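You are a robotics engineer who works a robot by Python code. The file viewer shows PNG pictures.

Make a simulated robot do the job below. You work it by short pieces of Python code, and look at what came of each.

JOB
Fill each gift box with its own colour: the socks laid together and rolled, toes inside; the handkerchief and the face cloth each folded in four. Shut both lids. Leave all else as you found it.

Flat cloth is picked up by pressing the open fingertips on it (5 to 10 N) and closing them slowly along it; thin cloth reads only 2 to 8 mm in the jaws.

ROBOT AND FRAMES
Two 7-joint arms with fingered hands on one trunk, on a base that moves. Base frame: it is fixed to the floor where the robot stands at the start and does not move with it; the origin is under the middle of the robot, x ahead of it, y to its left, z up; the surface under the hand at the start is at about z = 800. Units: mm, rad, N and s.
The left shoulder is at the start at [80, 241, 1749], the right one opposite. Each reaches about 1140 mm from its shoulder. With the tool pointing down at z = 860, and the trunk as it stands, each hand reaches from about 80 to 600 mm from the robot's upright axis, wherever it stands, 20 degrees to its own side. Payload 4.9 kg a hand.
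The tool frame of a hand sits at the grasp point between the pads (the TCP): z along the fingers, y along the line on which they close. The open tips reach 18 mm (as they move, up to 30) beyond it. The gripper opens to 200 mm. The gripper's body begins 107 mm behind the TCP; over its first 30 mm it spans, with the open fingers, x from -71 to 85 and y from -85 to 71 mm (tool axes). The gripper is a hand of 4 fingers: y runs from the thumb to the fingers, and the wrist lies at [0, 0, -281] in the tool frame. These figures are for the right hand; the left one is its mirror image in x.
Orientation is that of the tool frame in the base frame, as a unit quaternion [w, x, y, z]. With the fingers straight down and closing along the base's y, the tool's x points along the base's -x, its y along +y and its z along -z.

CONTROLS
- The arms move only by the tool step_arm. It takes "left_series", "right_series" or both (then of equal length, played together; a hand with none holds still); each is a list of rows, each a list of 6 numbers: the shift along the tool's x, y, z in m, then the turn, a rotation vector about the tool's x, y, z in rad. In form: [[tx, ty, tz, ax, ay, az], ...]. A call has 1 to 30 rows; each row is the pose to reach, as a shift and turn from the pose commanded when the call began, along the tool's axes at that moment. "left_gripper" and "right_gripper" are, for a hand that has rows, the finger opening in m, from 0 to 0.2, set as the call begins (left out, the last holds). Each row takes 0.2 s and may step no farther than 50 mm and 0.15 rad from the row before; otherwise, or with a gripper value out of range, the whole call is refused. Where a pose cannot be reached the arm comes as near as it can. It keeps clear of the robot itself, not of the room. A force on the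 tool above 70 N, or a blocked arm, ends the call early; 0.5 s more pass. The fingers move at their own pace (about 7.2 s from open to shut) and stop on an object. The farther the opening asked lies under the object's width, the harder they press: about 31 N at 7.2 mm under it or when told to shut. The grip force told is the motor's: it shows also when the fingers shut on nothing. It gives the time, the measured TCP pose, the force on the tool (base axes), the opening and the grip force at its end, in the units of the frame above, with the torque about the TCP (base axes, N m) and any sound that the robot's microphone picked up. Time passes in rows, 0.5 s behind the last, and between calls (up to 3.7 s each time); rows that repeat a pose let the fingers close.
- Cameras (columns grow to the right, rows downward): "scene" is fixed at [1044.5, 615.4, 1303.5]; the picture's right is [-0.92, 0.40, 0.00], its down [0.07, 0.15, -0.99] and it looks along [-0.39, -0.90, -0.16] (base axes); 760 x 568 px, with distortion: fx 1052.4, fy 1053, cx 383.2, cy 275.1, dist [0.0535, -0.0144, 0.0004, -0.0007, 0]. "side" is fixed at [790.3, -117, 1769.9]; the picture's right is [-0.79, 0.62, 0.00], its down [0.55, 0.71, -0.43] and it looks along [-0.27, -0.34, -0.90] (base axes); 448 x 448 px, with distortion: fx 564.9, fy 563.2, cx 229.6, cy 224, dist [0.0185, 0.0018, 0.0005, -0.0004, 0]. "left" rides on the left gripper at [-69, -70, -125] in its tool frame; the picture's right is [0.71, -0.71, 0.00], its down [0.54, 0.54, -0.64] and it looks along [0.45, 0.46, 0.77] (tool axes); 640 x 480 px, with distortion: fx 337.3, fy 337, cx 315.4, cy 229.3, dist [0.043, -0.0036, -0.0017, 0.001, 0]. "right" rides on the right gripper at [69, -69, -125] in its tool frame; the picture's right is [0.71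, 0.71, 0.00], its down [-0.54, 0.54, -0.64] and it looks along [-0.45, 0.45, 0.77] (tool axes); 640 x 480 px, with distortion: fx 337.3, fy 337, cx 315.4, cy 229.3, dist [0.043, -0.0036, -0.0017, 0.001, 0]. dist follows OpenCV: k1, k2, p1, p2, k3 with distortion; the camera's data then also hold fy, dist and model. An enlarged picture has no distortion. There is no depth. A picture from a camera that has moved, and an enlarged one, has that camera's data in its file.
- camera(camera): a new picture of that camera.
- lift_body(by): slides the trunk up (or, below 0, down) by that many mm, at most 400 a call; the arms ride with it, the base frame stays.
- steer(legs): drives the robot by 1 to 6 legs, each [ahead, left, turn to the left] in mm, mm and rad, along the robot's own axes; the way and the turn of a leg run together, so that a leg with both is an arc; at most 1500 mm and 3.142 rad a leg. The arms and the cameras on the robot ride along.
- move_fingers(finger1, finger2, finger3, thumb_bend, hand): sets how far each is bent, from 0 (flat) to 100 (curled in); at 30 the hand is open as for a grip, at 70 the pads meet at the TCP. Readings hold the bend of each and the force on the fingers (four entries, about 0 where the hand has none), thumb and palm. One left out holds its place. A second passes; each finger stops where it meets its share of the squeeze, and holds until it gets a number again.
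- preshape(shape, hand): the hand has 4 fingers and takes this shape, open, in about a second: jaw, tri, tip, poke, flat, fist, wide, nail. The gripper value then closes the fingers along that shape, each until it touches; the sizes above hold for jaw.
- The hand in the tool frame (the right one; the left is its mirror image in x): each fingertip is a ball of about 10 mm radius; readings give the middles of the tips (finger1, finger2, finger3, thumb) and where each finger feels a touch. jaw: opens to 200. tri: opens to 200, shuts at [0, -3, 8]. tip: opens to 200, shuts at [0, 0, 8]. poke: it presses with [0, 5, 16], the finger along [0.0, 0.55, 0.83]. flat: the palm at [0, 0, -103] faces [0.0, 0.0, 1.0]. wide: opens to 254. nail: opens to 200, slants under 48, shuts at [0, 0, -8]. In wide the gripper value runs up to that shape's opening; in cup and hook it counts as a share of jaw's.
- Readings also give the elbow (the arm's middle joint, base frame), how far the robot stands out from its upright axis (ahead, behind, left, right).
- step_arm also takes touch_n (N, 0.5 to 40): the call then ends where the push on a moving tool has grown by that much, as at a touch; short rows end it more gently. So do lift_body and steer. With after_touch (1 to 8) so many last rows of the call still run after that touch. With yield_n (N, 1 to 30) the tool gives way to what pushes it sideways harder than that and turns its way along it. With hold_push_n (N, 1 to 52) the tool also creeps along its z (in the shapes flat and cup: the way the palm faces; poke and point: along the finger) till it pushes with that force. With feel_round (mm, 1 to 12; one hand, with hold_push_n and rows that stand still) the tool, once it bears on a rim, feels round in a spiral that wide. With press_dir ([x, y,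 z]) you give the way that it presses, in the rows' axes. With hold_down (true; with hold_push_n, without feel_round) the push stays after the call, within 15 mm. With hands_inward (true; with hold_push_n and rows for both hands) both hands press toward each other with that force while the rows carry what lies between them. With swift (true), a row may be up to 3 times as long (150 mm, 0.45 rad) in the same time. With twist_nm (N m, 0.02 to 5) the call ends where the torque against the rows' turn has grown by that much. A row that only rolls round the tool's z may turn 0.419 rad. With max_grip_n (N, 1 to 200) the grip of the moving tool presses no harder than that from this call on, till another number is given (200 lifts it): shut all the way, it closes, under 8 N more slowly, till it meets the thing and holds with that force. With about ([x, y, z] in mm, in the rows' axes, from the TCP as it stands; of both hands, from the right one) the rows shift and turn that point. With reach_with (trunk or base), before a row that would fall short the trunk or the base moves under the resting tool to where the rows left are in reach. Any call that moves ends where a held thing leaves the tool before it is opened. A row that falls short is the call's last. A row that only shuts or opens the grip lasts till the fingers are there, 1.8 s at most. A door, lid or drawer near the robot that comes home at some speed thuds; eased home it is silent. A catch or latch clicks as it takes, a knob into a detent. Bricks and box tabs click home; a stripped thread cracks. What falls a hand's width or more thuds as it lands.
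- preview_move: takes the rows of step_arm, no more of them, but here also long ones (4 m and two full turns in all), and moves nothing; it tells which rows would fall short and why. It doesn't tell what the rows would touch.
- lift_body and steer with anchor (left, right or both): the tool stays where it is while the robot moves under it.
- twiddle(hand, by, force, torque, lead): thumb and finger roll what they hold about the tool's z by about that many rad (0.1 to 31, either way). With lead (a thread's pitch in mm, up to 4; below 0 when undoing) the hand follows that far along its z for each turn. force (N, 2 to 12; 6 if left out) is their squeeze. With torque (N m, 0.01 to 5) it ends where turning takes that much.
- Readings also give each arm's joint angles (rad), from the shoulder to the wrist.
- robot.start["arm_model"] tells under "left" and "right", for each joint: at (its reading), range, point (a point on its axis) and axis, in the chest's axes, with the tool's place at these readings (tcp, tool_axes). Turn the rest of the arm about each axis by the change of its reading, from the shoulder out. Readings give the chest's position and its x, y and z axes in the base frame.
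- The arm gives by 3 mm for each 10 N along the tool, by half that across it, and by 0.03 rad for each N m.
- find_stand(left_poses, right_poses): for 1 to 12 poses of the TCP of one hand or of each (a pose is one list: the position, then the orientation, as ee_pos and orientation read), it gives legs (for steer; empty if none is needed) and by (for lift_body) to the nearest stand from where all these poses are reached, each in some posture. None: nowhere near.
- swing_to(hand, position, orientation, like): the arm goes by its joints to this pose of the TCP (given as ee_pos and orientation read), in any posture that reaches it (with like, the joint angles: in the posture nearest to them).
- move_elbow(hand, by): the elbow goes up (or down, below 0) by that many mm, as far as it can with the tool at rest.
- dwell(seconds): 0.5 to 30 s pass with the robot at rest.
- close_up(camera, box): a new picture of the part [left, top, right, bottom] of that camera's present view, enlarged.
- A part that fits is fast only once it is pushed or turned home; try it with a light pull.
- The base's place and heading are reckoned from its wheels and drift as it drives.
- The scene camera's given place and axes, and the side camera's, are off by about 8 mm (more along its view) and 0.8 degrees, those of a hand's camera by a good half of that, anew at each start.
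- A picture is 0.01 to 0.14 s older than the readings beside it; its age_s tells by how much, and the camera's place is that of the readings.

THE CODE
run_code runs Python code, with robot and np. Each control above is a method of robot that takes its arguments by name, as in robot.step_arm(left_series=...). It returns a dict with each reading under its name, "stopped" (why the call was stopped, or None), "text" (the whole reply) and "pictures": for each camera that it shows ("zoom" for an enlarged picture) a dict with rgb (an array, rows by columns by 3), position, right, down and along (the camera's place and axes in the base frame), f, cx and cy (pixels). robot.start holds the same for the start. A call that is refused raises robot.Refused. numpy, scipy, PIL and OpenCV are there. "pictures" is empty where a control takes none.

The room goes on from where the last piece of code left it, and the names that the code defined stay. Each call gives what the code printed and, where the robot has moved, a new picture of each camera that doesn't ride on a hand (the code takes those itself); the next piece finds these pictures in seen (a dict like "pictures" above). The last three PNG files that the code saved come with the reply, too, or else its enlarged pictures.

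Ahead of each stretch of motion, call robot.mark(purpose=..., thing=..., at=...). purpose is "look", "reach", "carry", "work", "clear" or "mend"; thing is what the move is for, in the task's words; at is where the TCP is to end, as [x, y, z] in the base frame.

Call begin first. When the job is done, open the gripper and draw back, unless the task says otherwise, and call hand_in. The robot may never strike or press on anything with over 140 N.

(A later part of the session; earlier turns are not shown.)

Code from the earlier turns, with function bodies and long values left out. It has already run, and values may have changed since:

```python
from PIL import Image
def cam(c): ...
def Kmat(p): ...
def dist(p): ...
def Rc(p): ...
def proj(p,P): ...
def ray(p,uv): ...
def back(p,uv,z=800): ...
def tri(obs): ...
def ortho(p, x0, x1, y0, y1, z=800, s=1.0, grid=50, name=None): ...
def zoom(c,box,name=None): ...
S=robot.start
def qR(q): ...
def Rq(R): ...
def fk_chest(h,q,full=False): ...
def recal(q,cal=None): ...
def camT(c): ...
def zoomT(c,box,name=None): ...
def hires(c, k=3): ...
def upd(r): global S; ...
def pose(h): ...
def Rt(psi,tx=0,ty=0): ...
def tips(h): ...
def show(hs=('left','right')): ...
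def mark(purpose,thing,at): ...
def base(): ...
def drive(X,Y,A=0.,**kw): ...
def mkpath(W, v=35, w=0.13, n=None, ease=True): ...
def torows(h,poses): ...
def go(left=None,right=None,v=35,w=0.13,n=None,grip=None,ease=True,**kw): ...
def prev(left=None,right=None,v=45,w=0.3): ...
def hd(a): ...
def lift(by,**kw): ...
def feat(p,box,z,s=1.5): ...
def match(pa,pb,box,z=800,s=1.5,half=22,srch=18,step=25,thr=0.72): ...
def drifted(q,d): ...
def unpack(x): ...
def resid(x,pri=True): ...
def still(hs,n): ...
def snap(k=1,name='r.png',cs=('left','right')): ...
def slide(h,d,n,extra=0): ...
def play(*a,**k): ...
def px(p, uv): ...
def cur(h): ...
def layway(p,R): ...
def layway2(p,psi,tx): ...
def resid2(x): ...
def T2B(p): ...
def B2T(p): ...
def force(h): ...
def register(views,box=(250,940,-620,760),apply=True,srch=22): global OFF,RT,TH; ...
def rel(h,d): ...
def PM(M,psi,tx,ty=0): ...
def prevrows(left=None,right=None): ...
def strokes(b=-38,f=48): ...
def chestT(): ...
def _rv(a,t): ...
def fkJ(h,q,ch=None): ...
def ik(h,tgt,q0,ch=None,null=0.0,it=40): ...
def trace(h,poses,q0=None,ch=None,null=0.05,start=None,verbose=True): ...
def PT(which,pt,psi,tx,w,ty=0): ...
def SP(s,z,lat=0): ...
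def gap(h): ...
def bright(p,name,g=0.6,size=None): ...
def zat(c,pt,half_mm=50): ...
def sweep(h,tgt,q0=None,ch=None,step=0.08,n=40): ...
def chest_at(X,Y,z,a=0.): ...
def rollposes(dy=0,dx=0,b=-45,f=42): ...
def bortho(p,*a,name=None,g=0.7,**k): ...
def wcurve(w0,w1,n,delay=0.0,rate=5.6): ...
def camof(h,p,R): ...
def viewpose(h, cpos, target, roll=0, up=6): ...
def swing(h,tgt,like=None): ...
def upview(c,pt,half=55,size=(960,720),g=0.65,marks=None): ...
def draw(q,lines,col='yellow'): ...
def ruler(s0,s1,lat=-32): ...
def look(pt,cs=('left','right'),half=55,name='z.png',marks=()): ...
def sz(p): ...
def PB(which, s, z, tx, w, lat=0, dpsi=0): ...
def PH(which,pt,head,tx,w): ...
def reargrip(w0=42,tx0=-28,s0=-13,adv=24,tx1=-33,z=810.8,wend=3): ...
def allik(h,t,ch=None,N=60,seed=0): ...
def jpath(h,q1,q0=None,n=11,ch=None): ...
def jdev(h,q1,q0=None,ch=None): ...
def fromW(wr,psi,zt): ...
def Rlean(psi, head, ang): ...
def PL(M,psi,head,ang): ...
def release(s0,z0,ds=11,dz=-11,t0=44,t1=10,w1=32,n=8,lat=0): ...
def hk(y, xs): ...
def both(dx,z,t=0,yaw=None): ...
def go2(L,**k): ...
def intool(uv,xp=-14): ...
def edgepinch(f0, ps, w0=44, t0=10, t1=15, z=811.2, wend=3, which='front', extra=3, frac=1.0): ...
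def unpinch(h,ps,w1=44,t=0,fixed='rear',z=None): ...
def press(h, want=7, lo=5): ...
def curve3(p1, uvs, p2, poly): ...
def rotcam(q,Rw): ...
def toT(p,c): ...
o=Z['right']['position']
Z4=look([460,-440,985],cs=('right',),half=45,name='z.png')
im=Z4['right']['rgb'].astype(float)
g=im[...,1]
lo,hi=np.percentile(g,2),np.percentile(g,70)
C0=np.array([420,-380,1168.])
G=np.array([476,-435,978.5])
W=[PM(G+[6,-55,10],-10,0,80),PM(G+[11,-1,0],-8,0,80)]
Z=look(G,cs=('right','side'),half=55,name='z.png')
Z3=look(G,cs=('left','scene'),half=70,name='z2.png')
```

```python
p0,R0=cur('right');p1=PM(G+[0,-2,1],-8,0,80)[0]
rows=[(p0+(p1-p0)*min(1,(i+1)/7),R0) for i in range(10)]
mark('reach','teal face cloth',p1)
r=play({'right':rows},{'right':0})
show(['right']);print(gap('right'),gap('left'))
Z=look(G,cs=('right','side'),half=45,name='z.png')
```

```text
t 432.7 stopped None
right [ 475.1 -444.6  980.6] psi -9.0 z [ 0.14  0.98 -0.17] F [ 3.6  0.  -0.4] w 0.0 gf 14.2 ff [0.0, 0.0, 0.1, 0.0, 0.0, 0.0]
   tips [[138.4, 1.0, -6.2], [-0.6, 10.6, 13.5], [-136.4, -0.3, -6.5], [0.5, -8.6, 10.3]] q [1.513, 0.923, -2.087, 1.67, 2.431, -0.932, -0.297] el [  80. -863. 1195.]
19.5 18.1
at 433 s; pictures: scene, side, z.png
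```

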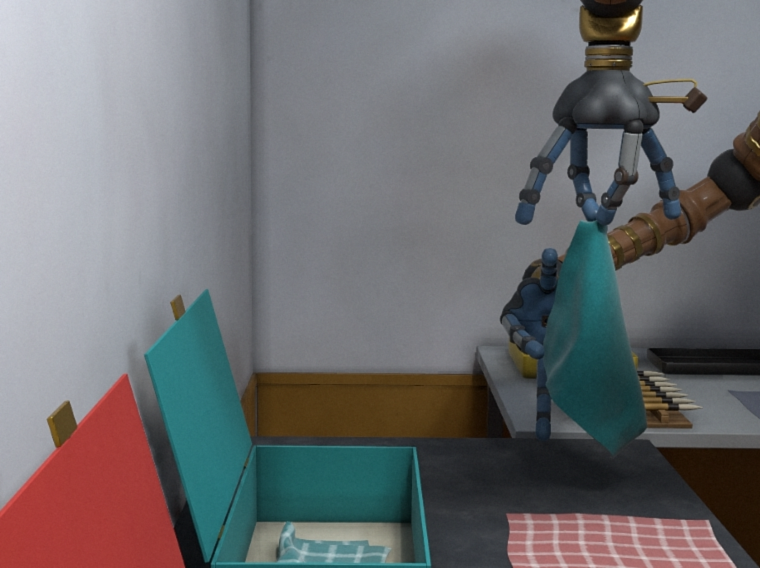

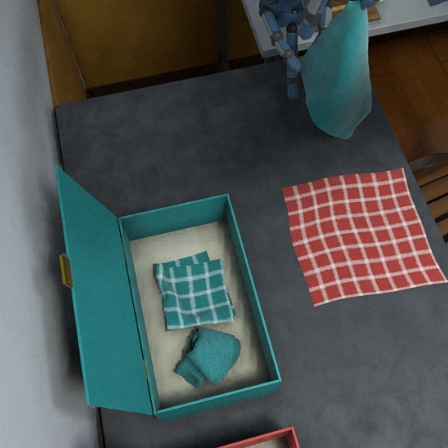

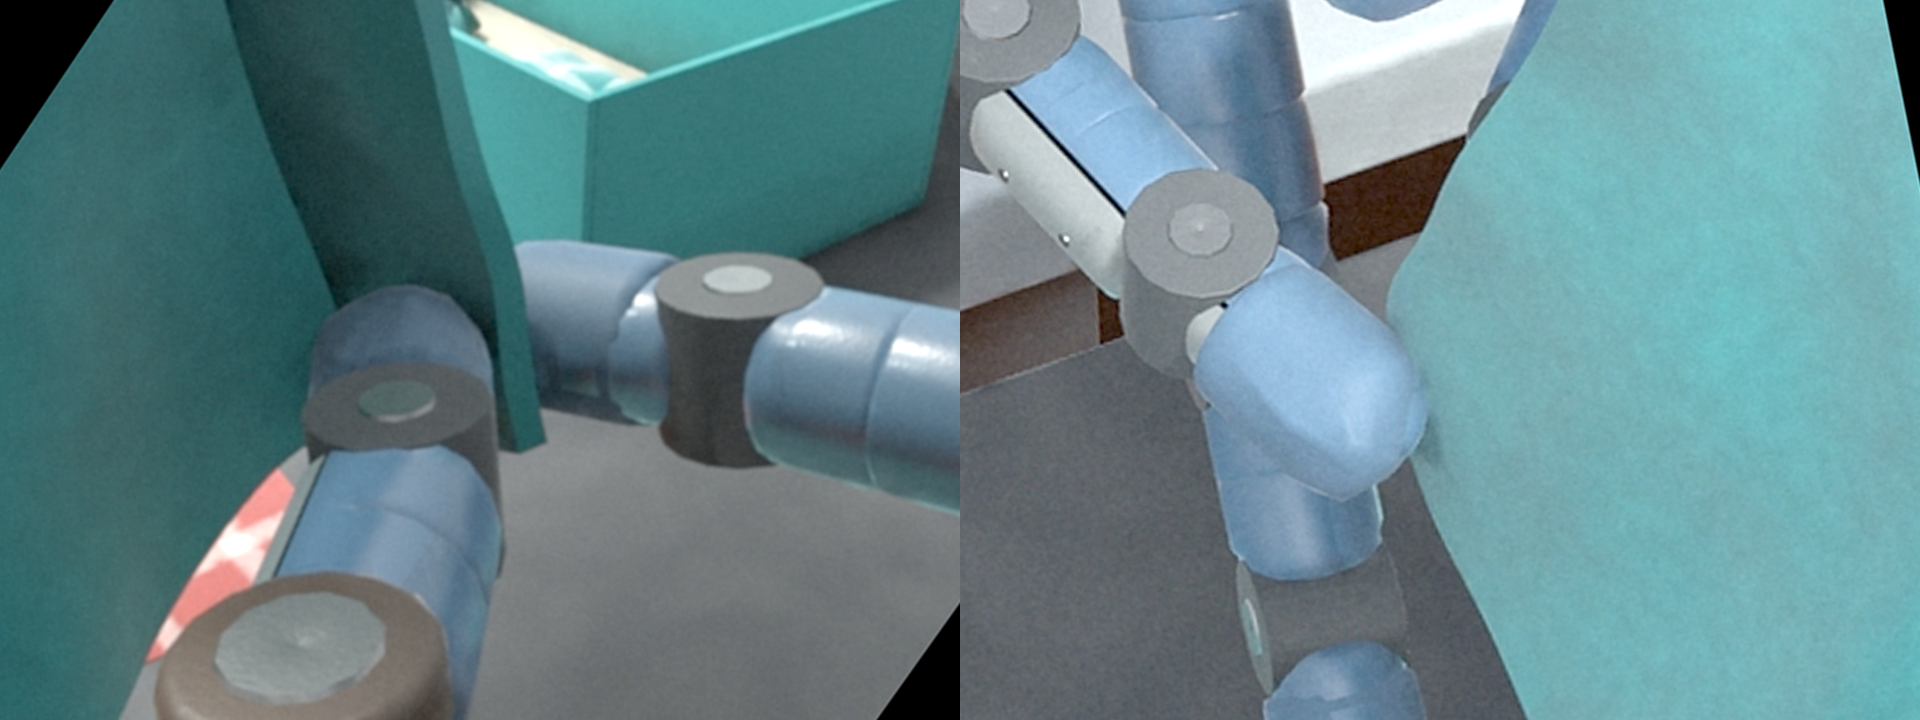

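```python
def fingpts(h,p,R):
    t=np.array(S[h+'_fingertips']);out=[]
    for k in range(4):
        u=t[k].copy();r_=np.hypot(u[0],u[1]);d=np.array([[1 if h=='right' else -1,0,0],[0,1,0],[-1 if h=='right' else 1,0,0],[0,-1,0]][k],float)
        kr=np.interp(r_,[10,40,70,116,146],[53,76,91,103,108]);kz=np.interp(r_,[10,40,70,116,146],[-51,-54,-61,-68,-72])
        pl=np.array([u,d*kr+[0,0,kz],d*50+[0,0,-120]])
        s_=np.linspace(0,2,21);out.append(np.c_[[np.interp(s_,[0,1,2],pl[:,i]) for i in range(3)]].T)
    out.append([[69 if h=='right' else -69,-69,-125]])
    return p+np.vstack(out)@R.T
def clear2(PP):
    from scipy.spatial.distance import cdist
    return [int(cdist(fingpts('left',*a),fingpts('right',*b)).min()) for a,b in zip(PP['left'],PP['right'])]
def mid(h,pr): return pr[0]+8*pr[1][:,2]
Lp=[np.array(a,float) for a in [(428,-372,1168),(436,-364,1152),(444,-360,1118),(450,-358,1085)]]
Vv=[np.array(a,float) for a in [(45,-100,-177),(25,-150,-142),(8,-196,-68),(0,-208,0)]]
Vv=[v*208/np.linalg.norm(v) for v in Vv]
WL=[PM(l,ps,0) for l,ps in zip(Lp,[-135,-195,-200,-200])]
WR=[PM(l+v,ps,0,ty) for l,v,ps,ty in zip(Lp,Vv,[-8,-8,-8,-8],[74,58,28,4])]
PP=mkpath({'left':WL,'right':WR},35,0.14);print(len(PP['left']),clear2(PP))
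print([int(np.linalg.norm(mid('left',a)-mid('right',b))) for a,b in zip(PP['left'],PP['right'])])
r=prev(WL,WR,v=35,w=0.14)
```

```text
25 [84, 84, 85, 86, 87, 79, 71, 63, 55, 49, 43, 38, 34, 35, 40, 49, 61, 60, 59, 58, 58, 55, 52, 50, 49]
[208, 208, 208, 208, 208, 208, 207, 207, 207, 208, 208, 208, 208, 208, 208, 208, 208, 207, 207, 208, 207, 206, 206, 207, 208]
every row is in reach
left fingertips at the last pose, as now bent (base frame): [[350.0, -423.0, 1087.0], [261.0, -500.0, 1086.0], [190.0, -590.0, 1087.0], [276.0, -511.0, 1085.0]]
right fingertips at the last pose, as now bent (base frame): [[252.0, -591.0, 1099.0], [196.0, -701.0, 1080.0], [122.0, -801.0, 1083.0], [179.0, -691.0, 1083.0]]
at 433 s; pictures: scene, side
```

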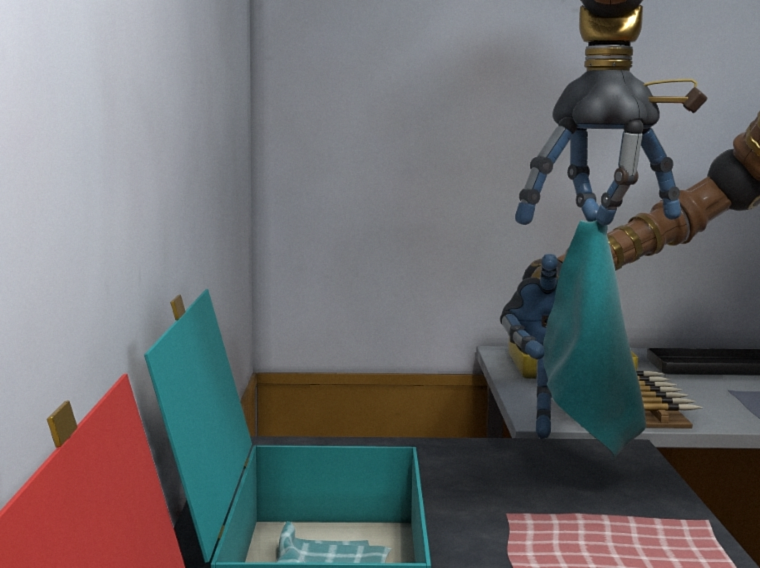

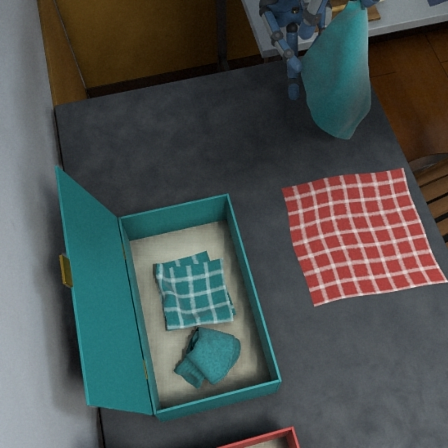

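```python
WR=[PM(l+v,ps,0,ty) for l,v,ps,ty in zip(Lp,Vv,[-8,-8,-8,-8],[79,66,30,4])]
print(min(clear2(mkpath({'left':WL,'right':WR},35,0.14))))
mark('work','teal face cloth',WR[-1][0])
r=go(WL,WR,v=35,w=0.14)
show();print(gap('left'),gap('right'))
P=snap(1)
Z=look([450,-460,970],cs=('scene','side'),half=170,name='z.png')
```

```text
31
t 439.1 stopped None
left [ 450.3 -358.  1093.2] psi 160.0 z [ 0.  0. -1.] F [1.1 1.2 1.3] w 2.2 gf 14.0 ff [0.1, 0.0, 0.0, 0.0, 0.0, 0.0]
   tips [[-115.5, 0.1, 5.9], [6.7, 11.3, 7.1], [115.8, 0.1, 6.3], [0.5, -7.2, 7.2]] q [0.284, 1.548, -1.798, 1.984, 1.449, -1.372, -1.784] el [ 457.   49. 1462.]
right [ 450.5 -566.4 1093.1] psi -8.1 z [ 0.01  0.07 -1.  ] F [ 2.4  0.5 -1.8] w 0.0 gf 13.9 ff [0.0, 0.0, 0.0, 0.0, 0.0, 0.0]
   tips [[115.9, -0.2, 5.1], [-0.6, 10.6, 13.5], [-115.8, -0.1, 6.0], [0.5, -8.6, 10.3]] q [1.052, 1.923, -2.093, 2.274, 1.541, -0.883, 1.281] el [ 267. -873. 1617.]
19.5 19.5
at 440 s; pictures: scene, side, r.png, z.png
```

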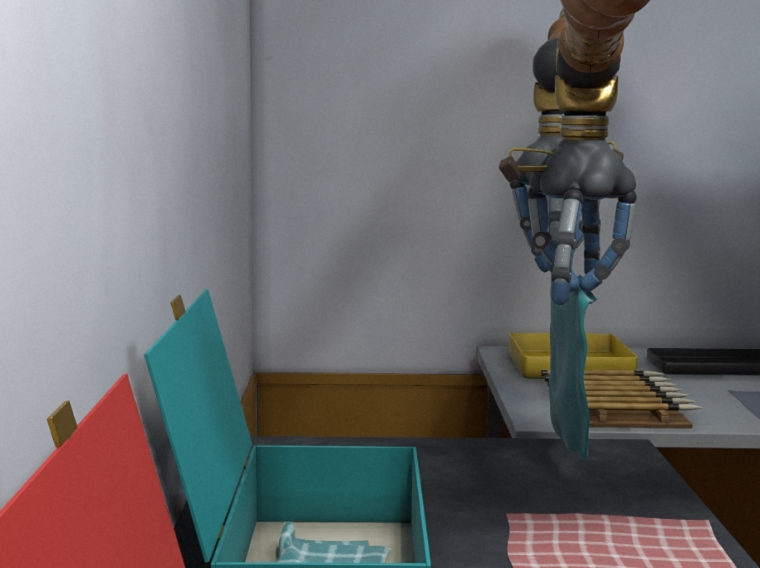

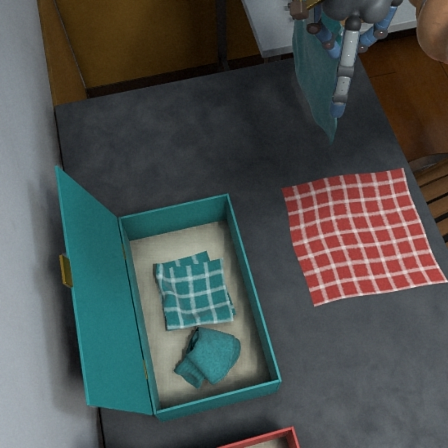

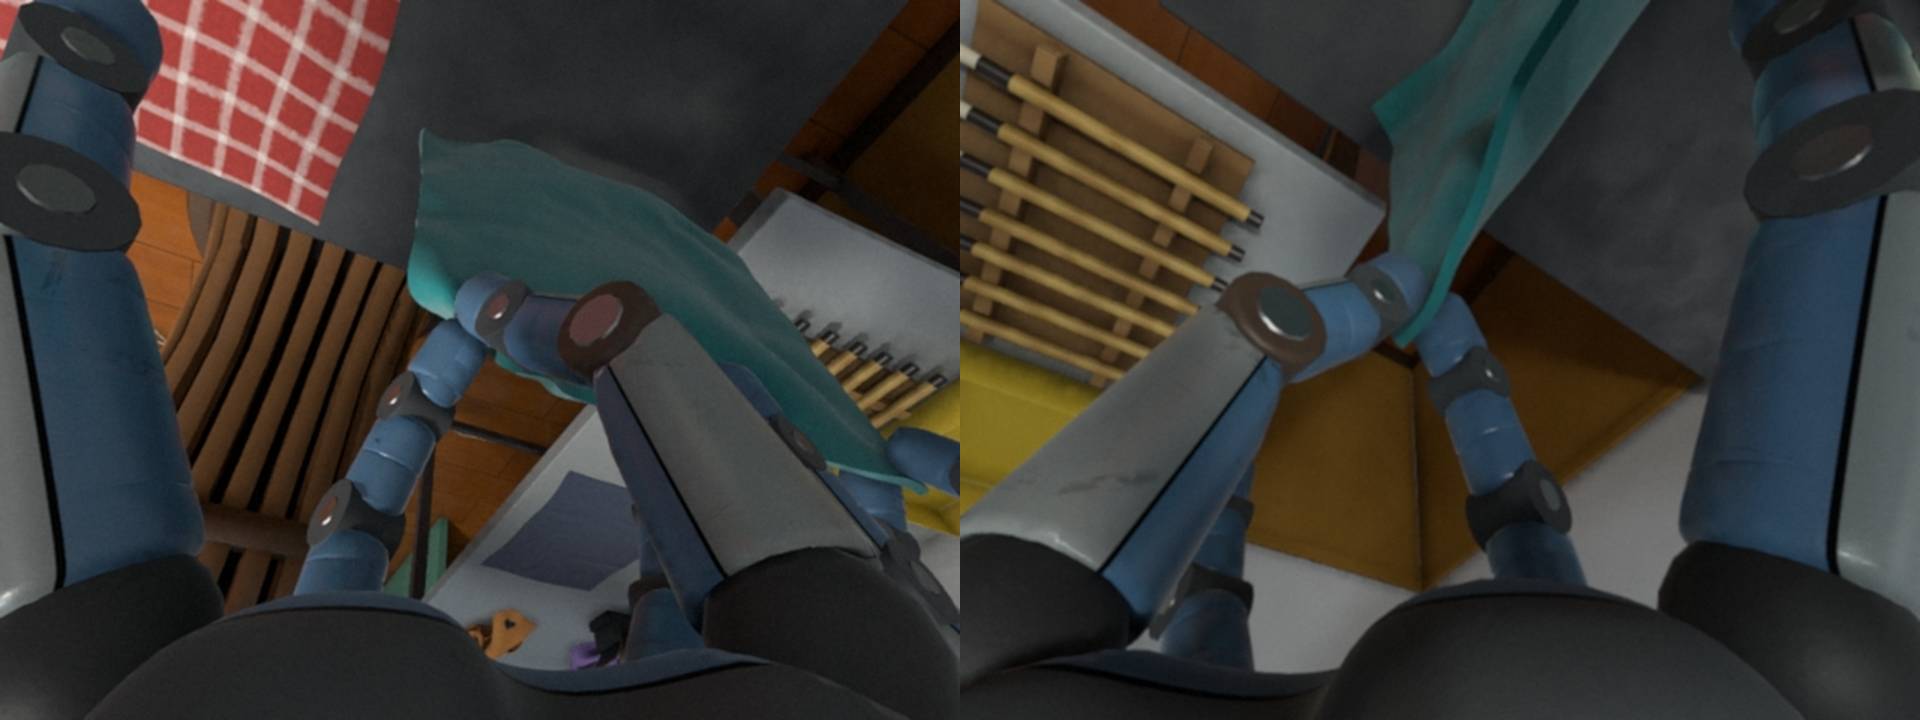

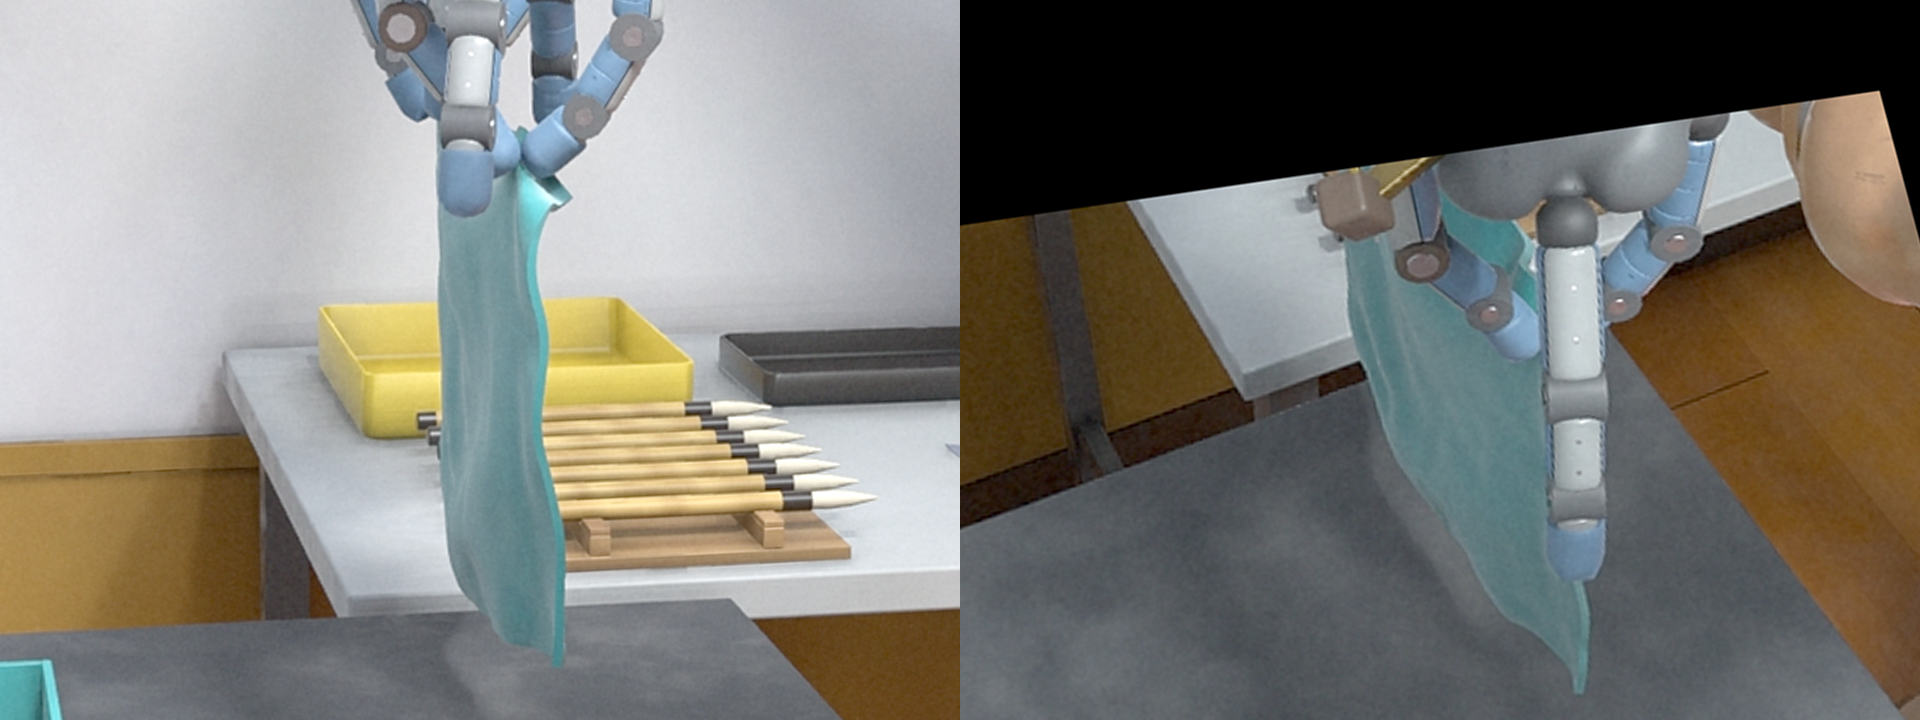

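```python
print(tri([(Z['scene'],(560,665)),(Z['side'],(620,692)),(P['left'],(423/1.5,130/1.5))]))
Z5=look([440,-585,855],cs=('left','right'),half=70,name='z.png')
Z6=look([440,-585,855],cs=('side','scene'),half=70,name='z2.png')
```

```text
(array([ 433.9, -331.7,  860.3]), array([3.2, 3.9, 6.9]))
at 440 s; pictures: z.png, z2.png
```

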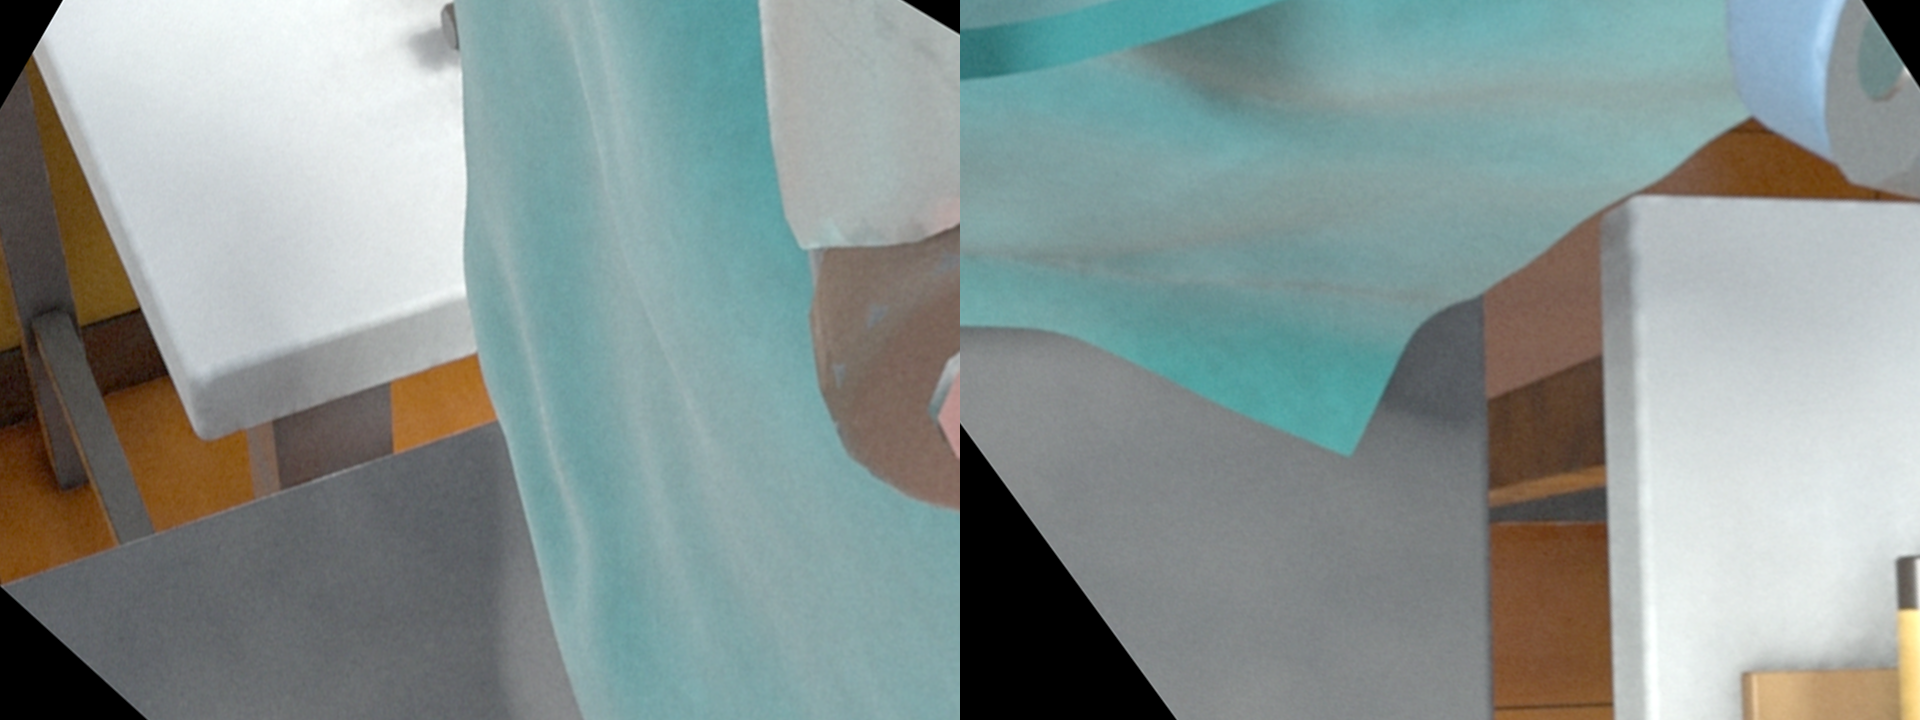

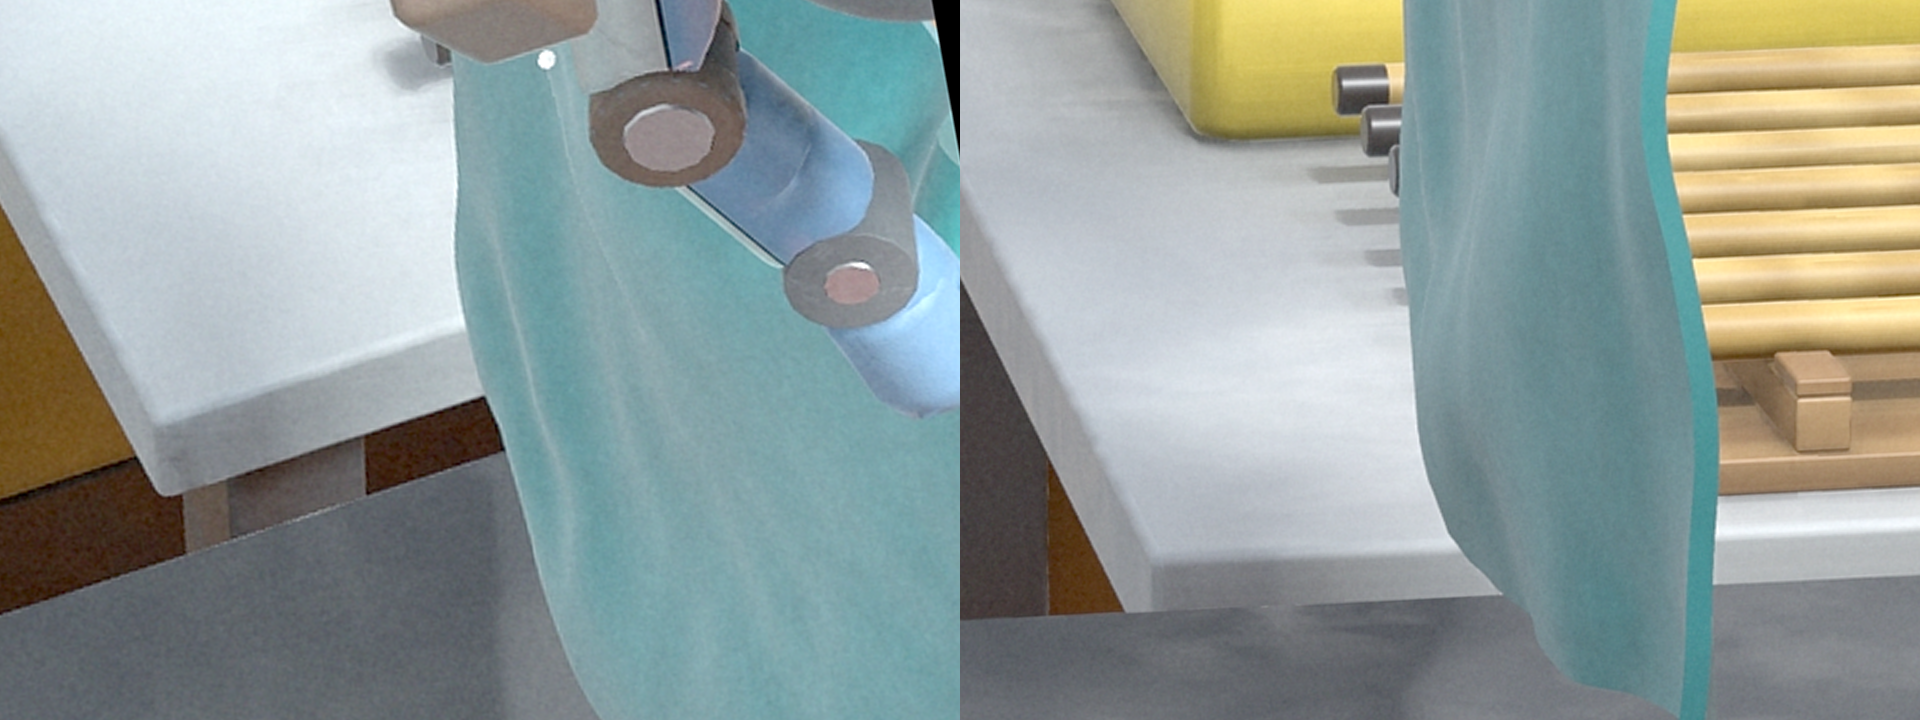

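```python
YL,YR=-355,-561
def two(X,z,t=0,dyl=0,dyr=0,dxr=0): return PM([X,YL+dyl,z],-200,t),PM([X+dxr,YR+dyr,z],-8,-t)
L=[two(440,1035),two(470,1008),two(520,968),two(572,918)]
print(clear2(mkpath({'left':[a[0] for a in L],'right':[a[1] for a in L]})))
L2=L+[two(530,895,12),two(490,862,24),two(462,828,30)]
trace('right',[a[1] for a in L2]);trace('left',[a[0] for a in L2])
mark('work','teal face cloth',L[-1][0][0])
r=go2(L,v=22)
show();print(gap('left'),gap('right'))
P=snap(1)
Z=look([500,-460,850],cs=('scene','side'),half=130,name='z.png')
```

```text
[50, 49, 49, 49, 49, 49, 49, 49, 49]
0 [ 1.07  1.68 -2.06  2.25  1.34 -1.12  1.36] mg 0.32 j4 e 0.000 el [ 275. -891. 1514.]
1 [ 1.06  1.56 -2.03  2.14  1.3  -1.19  1.28] mg 0.42 j4 e 0.000 el [ 277. -890. 1459.]
2 [ 1.01  1.45 -2.01  1.97  1.27 -1.22  1.18] mg 0.55 j3 e 0.000 el [ 293. -872. 1411.]
3 [ 0.94  1.34 -1.99  1.75  1.25 -1.21  1.07] mg 0.57 j3 e 0.000 el [ 313. -843. 1365.]
4 [ 1.08  1.27 -2.09  1.98  0.85 -1.18  1.29] mg 0.47 j3 e 0.000 el [ 256. -873. 1330.]
5 [ 1.25  1.14 -2.26  2.1   0.39 -1.19  1.42] mg 0.31 j3 e 0.000 el [ 182. -883. 1270.]
6 [ 1.37  1.04 -2.39  2.1   0.11 -1.16  1.45] mg 0.17 j3 e 0.000 el [ 127. -876. 1229.]
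0 [ 0.27  1.47 -1.86  1.96  1.36 -1.34 -1.78] mg 0.61 j4 e 0.000 el [ 457.   47. 1425.]
1 [ 0.27  1.43 -1.88  1.86  1.34 -1.33 -1.86] mg 0.68 j6 e 0.000 el [ 455.   45. 1406.]
2 [ 0.25  1.37 -1.89  1.69  1.33 -1.29 -1.99] mg 0.68 j3 e 0.000 el [ 451.   35. 1381.]
3 [ 0.2   1.3  -1.88  1.47  1.32 -1.24 -2.15] mg 0.68 j3 e 0.000 el [ 446.   14. 1349.]
4 [ 0.3   1.25 -1.98  1.73  0.96 -1.18 -1.86] mg 0.59 j3 e 0.000 el [ 431.   51. 1324.]
5 [ 0.37  1.12 -2.08  1.87  0.52 -1.21 -1.64] mg 0.48 j3 e 0.000 el [ 399.   74. 1269.]
6 [ 0.43  0.99 -2.16  1.88  0.26 -1.24 -1.58] mg 0.41 j3 e 0.000 el [ 363.   83. 1218.]
t 443.6 stopped None
left [ 573.  -355.8  926.7] psi 160.0 z [ 0.  0. -1.] F [-1.4  1.7  0.3] w 2.2 gf 14.0 ff [0.0, 0.0, 0.0, 0.1, 0.0, 0.0]
   tips [[-115.5, 0.1, 5.9], [6.7, 11.3, 7.1], [115.8, 0.1, 6.3], [0.5, -7.2, 7.2]] q [0.199, 1.351, -1.937, 1.496, 1.354, -1.194, -2.119] el [ 449.   11. 1370.]
right [ 571.9 -560.6  925.9] psi -8.2 z [-0.  0. -1.] F [ 0.6  0.3 -1.7] w 0.0 gf 13.9 ff [0.1, 0.0, 0.0, 0.0, 0.0, 0.0]
   tips [[115.9, -0.2, 5.1], [-0.6, 10.6, 13.5], [-115.8, -0.1, 6.0], [0.5, -8.6, 10.3]] q [0.805, 1.573, -2.211, 1.768, 1.422, -0.942, 1.162] el [ 358. -819. 1458.]
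19.5 19.5
at 444 s; pictures: scene, side, r.png, z.png
```

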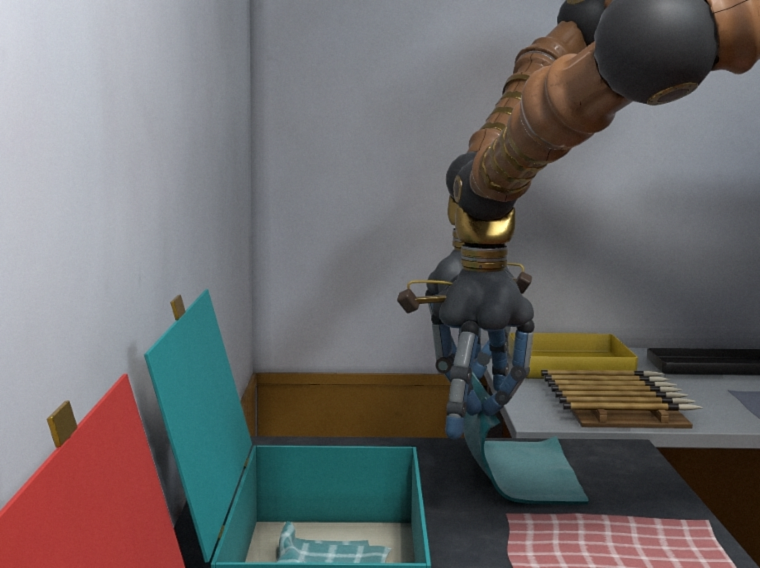

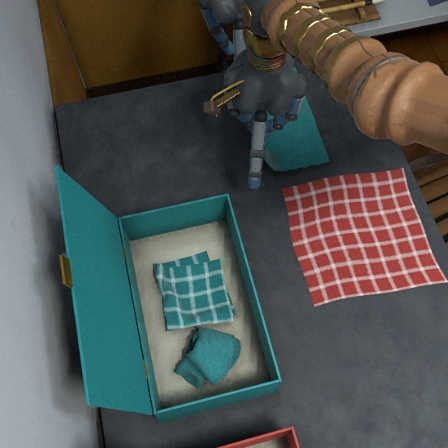

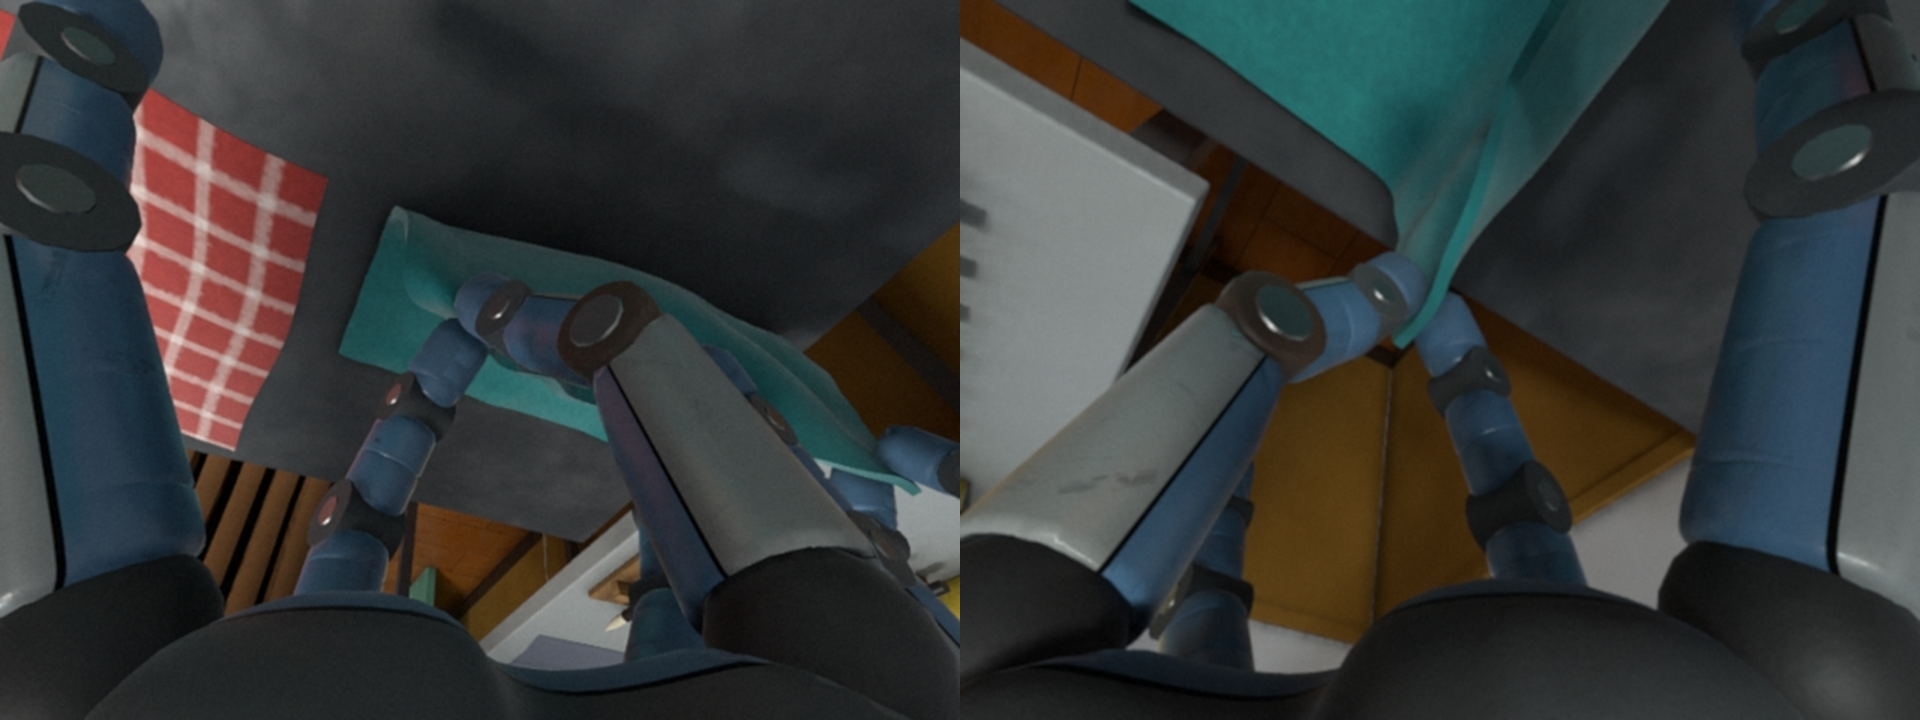

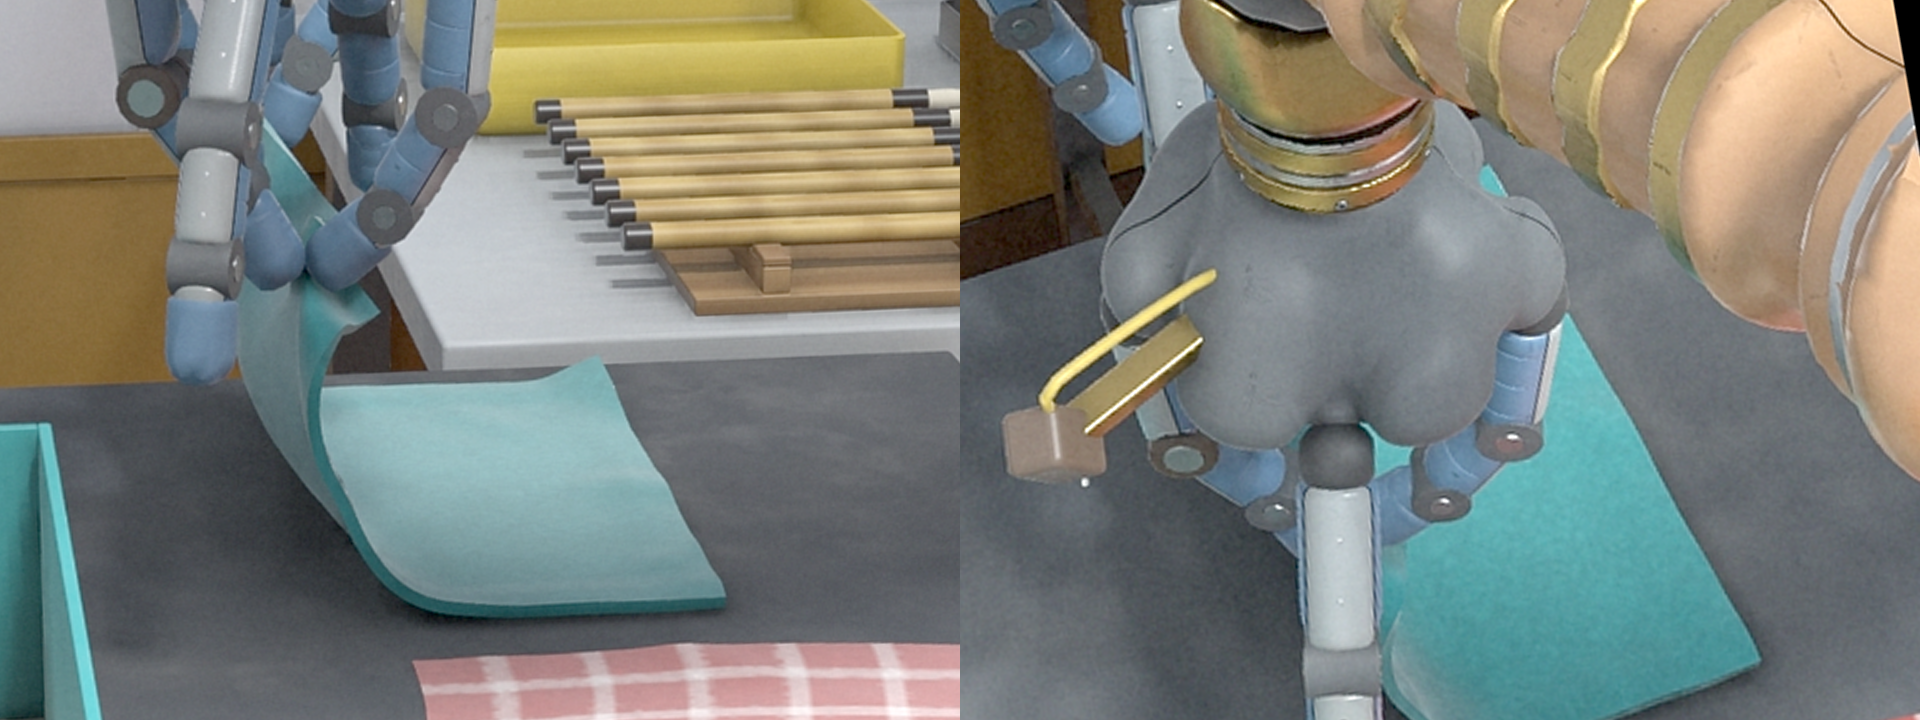

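```python
print('D',back(Z['side'],(1760-960,658),805),back(P['left'],(339/1.5,352/1.5),805),tri([(Z['side'],(800,658)),(Z['scene'],(725,598))]))
print('A',tri([(Z['side'],(1487-960,165)),(Z['scene'],(601,357)),(P['right'],((1130-960)/1.5,1/1.5))]))
print('mid edge',back(Z['side'],(1620-960,400),805))
Z7=look(pose('left')[0]-[5,0,12],cs=('right','scene'),half=45,name='z.png')
```

```text
D [[ 431.42729019 -326.57861527  805.        ]] [[ 430.80284741 -325.63121703  805.        ]] (array([ 433.9, -326.4,  805.1]), array([2.3, 2.3]))
A (array([ 437.7, -570.4,  814.1]), array([1.6, 1.4, 3. ]))
mid edge [[ 431.10424456 -450.58279249  805.        ]]
at 444 s; pictures: z.png
```

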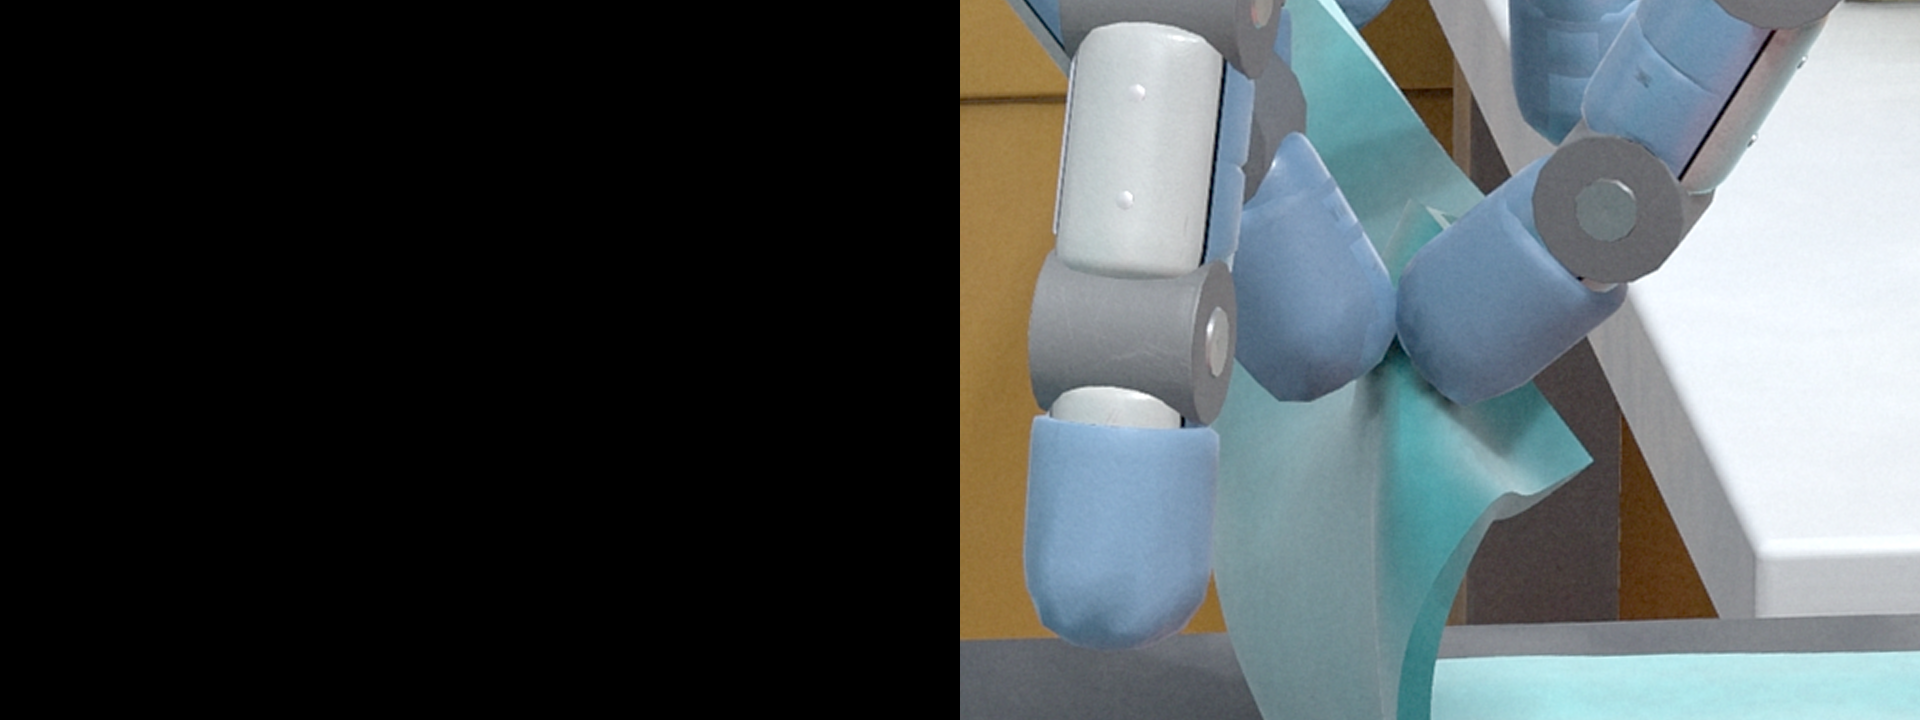

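```python
YL,YR=-352,-558
L=[two(535,902,10,dxr=-2),two(497,870,22,dxr=-4),two(468,842,28,dxr=-6),two(454,827,30,dxr=-6)]
r=prev([a[0] for a in L],[a[1] for a in L])
if 'every row' in r['text']:
    mark('work','teal face cloth',L[-1][0][0])
    r=go2(L,v=20)
    show();print(gap('left'),gap('right'))
    P=snap(1)
    Z=look([490,-440,820],cs=('scene','side'),half=110,name='z.png')
```

```text
every row is in reach
left fingertips at the last pose, as now bent (base frame): [[356.0, -419.0, 829.0], [266.0, -500.0, 822.0], [197.0, -586.0, 828.0], [282.0, -507.0, 831.0]]
right fingertips at the last pose, as now bent (base frame): [[248.0, -588.0, 829.0], [198.0, -694.0, 828.0], [126.0, -786.0, 829.0], [182.0, -684.0, 821.0]]
t 446.2 stopped None
left [ 451.6 -351.8  833.7] psi 159.8 z [ 0.47 -0.17 -0.87] F [-1.6  0.1  1.2] w 2.2 gf 14.6 ff [0.1, 0.0, 0.0, 0.0, 0.0, 0.0]
   tips [[-115.5, 0.1, 5.9], [4.6, 10.3, 6.8], [115.8, 0.1, 6.3], [0.5, -7.2, 7.2]] q [0.321, 1.129, -2.255, 1.906, 0.298, -1.206, -1.386] el [ 400.   57. 1267.]
right [ 443.6 -556.6  834.1] psi -8.0 z [ 0.5  -0.07 -0.87] F [ 0.4  1.1 -1.2] w 0.0 gf 14.1 ff [0.0, 0.0, 0.1, 0.0, 0.0, 0.0]
   tips [[115.9, -0.2, 5.1], [-0.6, 10.6, 13.5], [-115.8, -0.1, 6.0], [0.6, -8.2, 9.7]] q [1.107, 1.237, -2.515, 2.129, 0.098, -1.148, 1.848] el [ 230. -878. 1304.]
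18.0 19.2
at 446 s; pictures: scene, side, r.png, z.png
```

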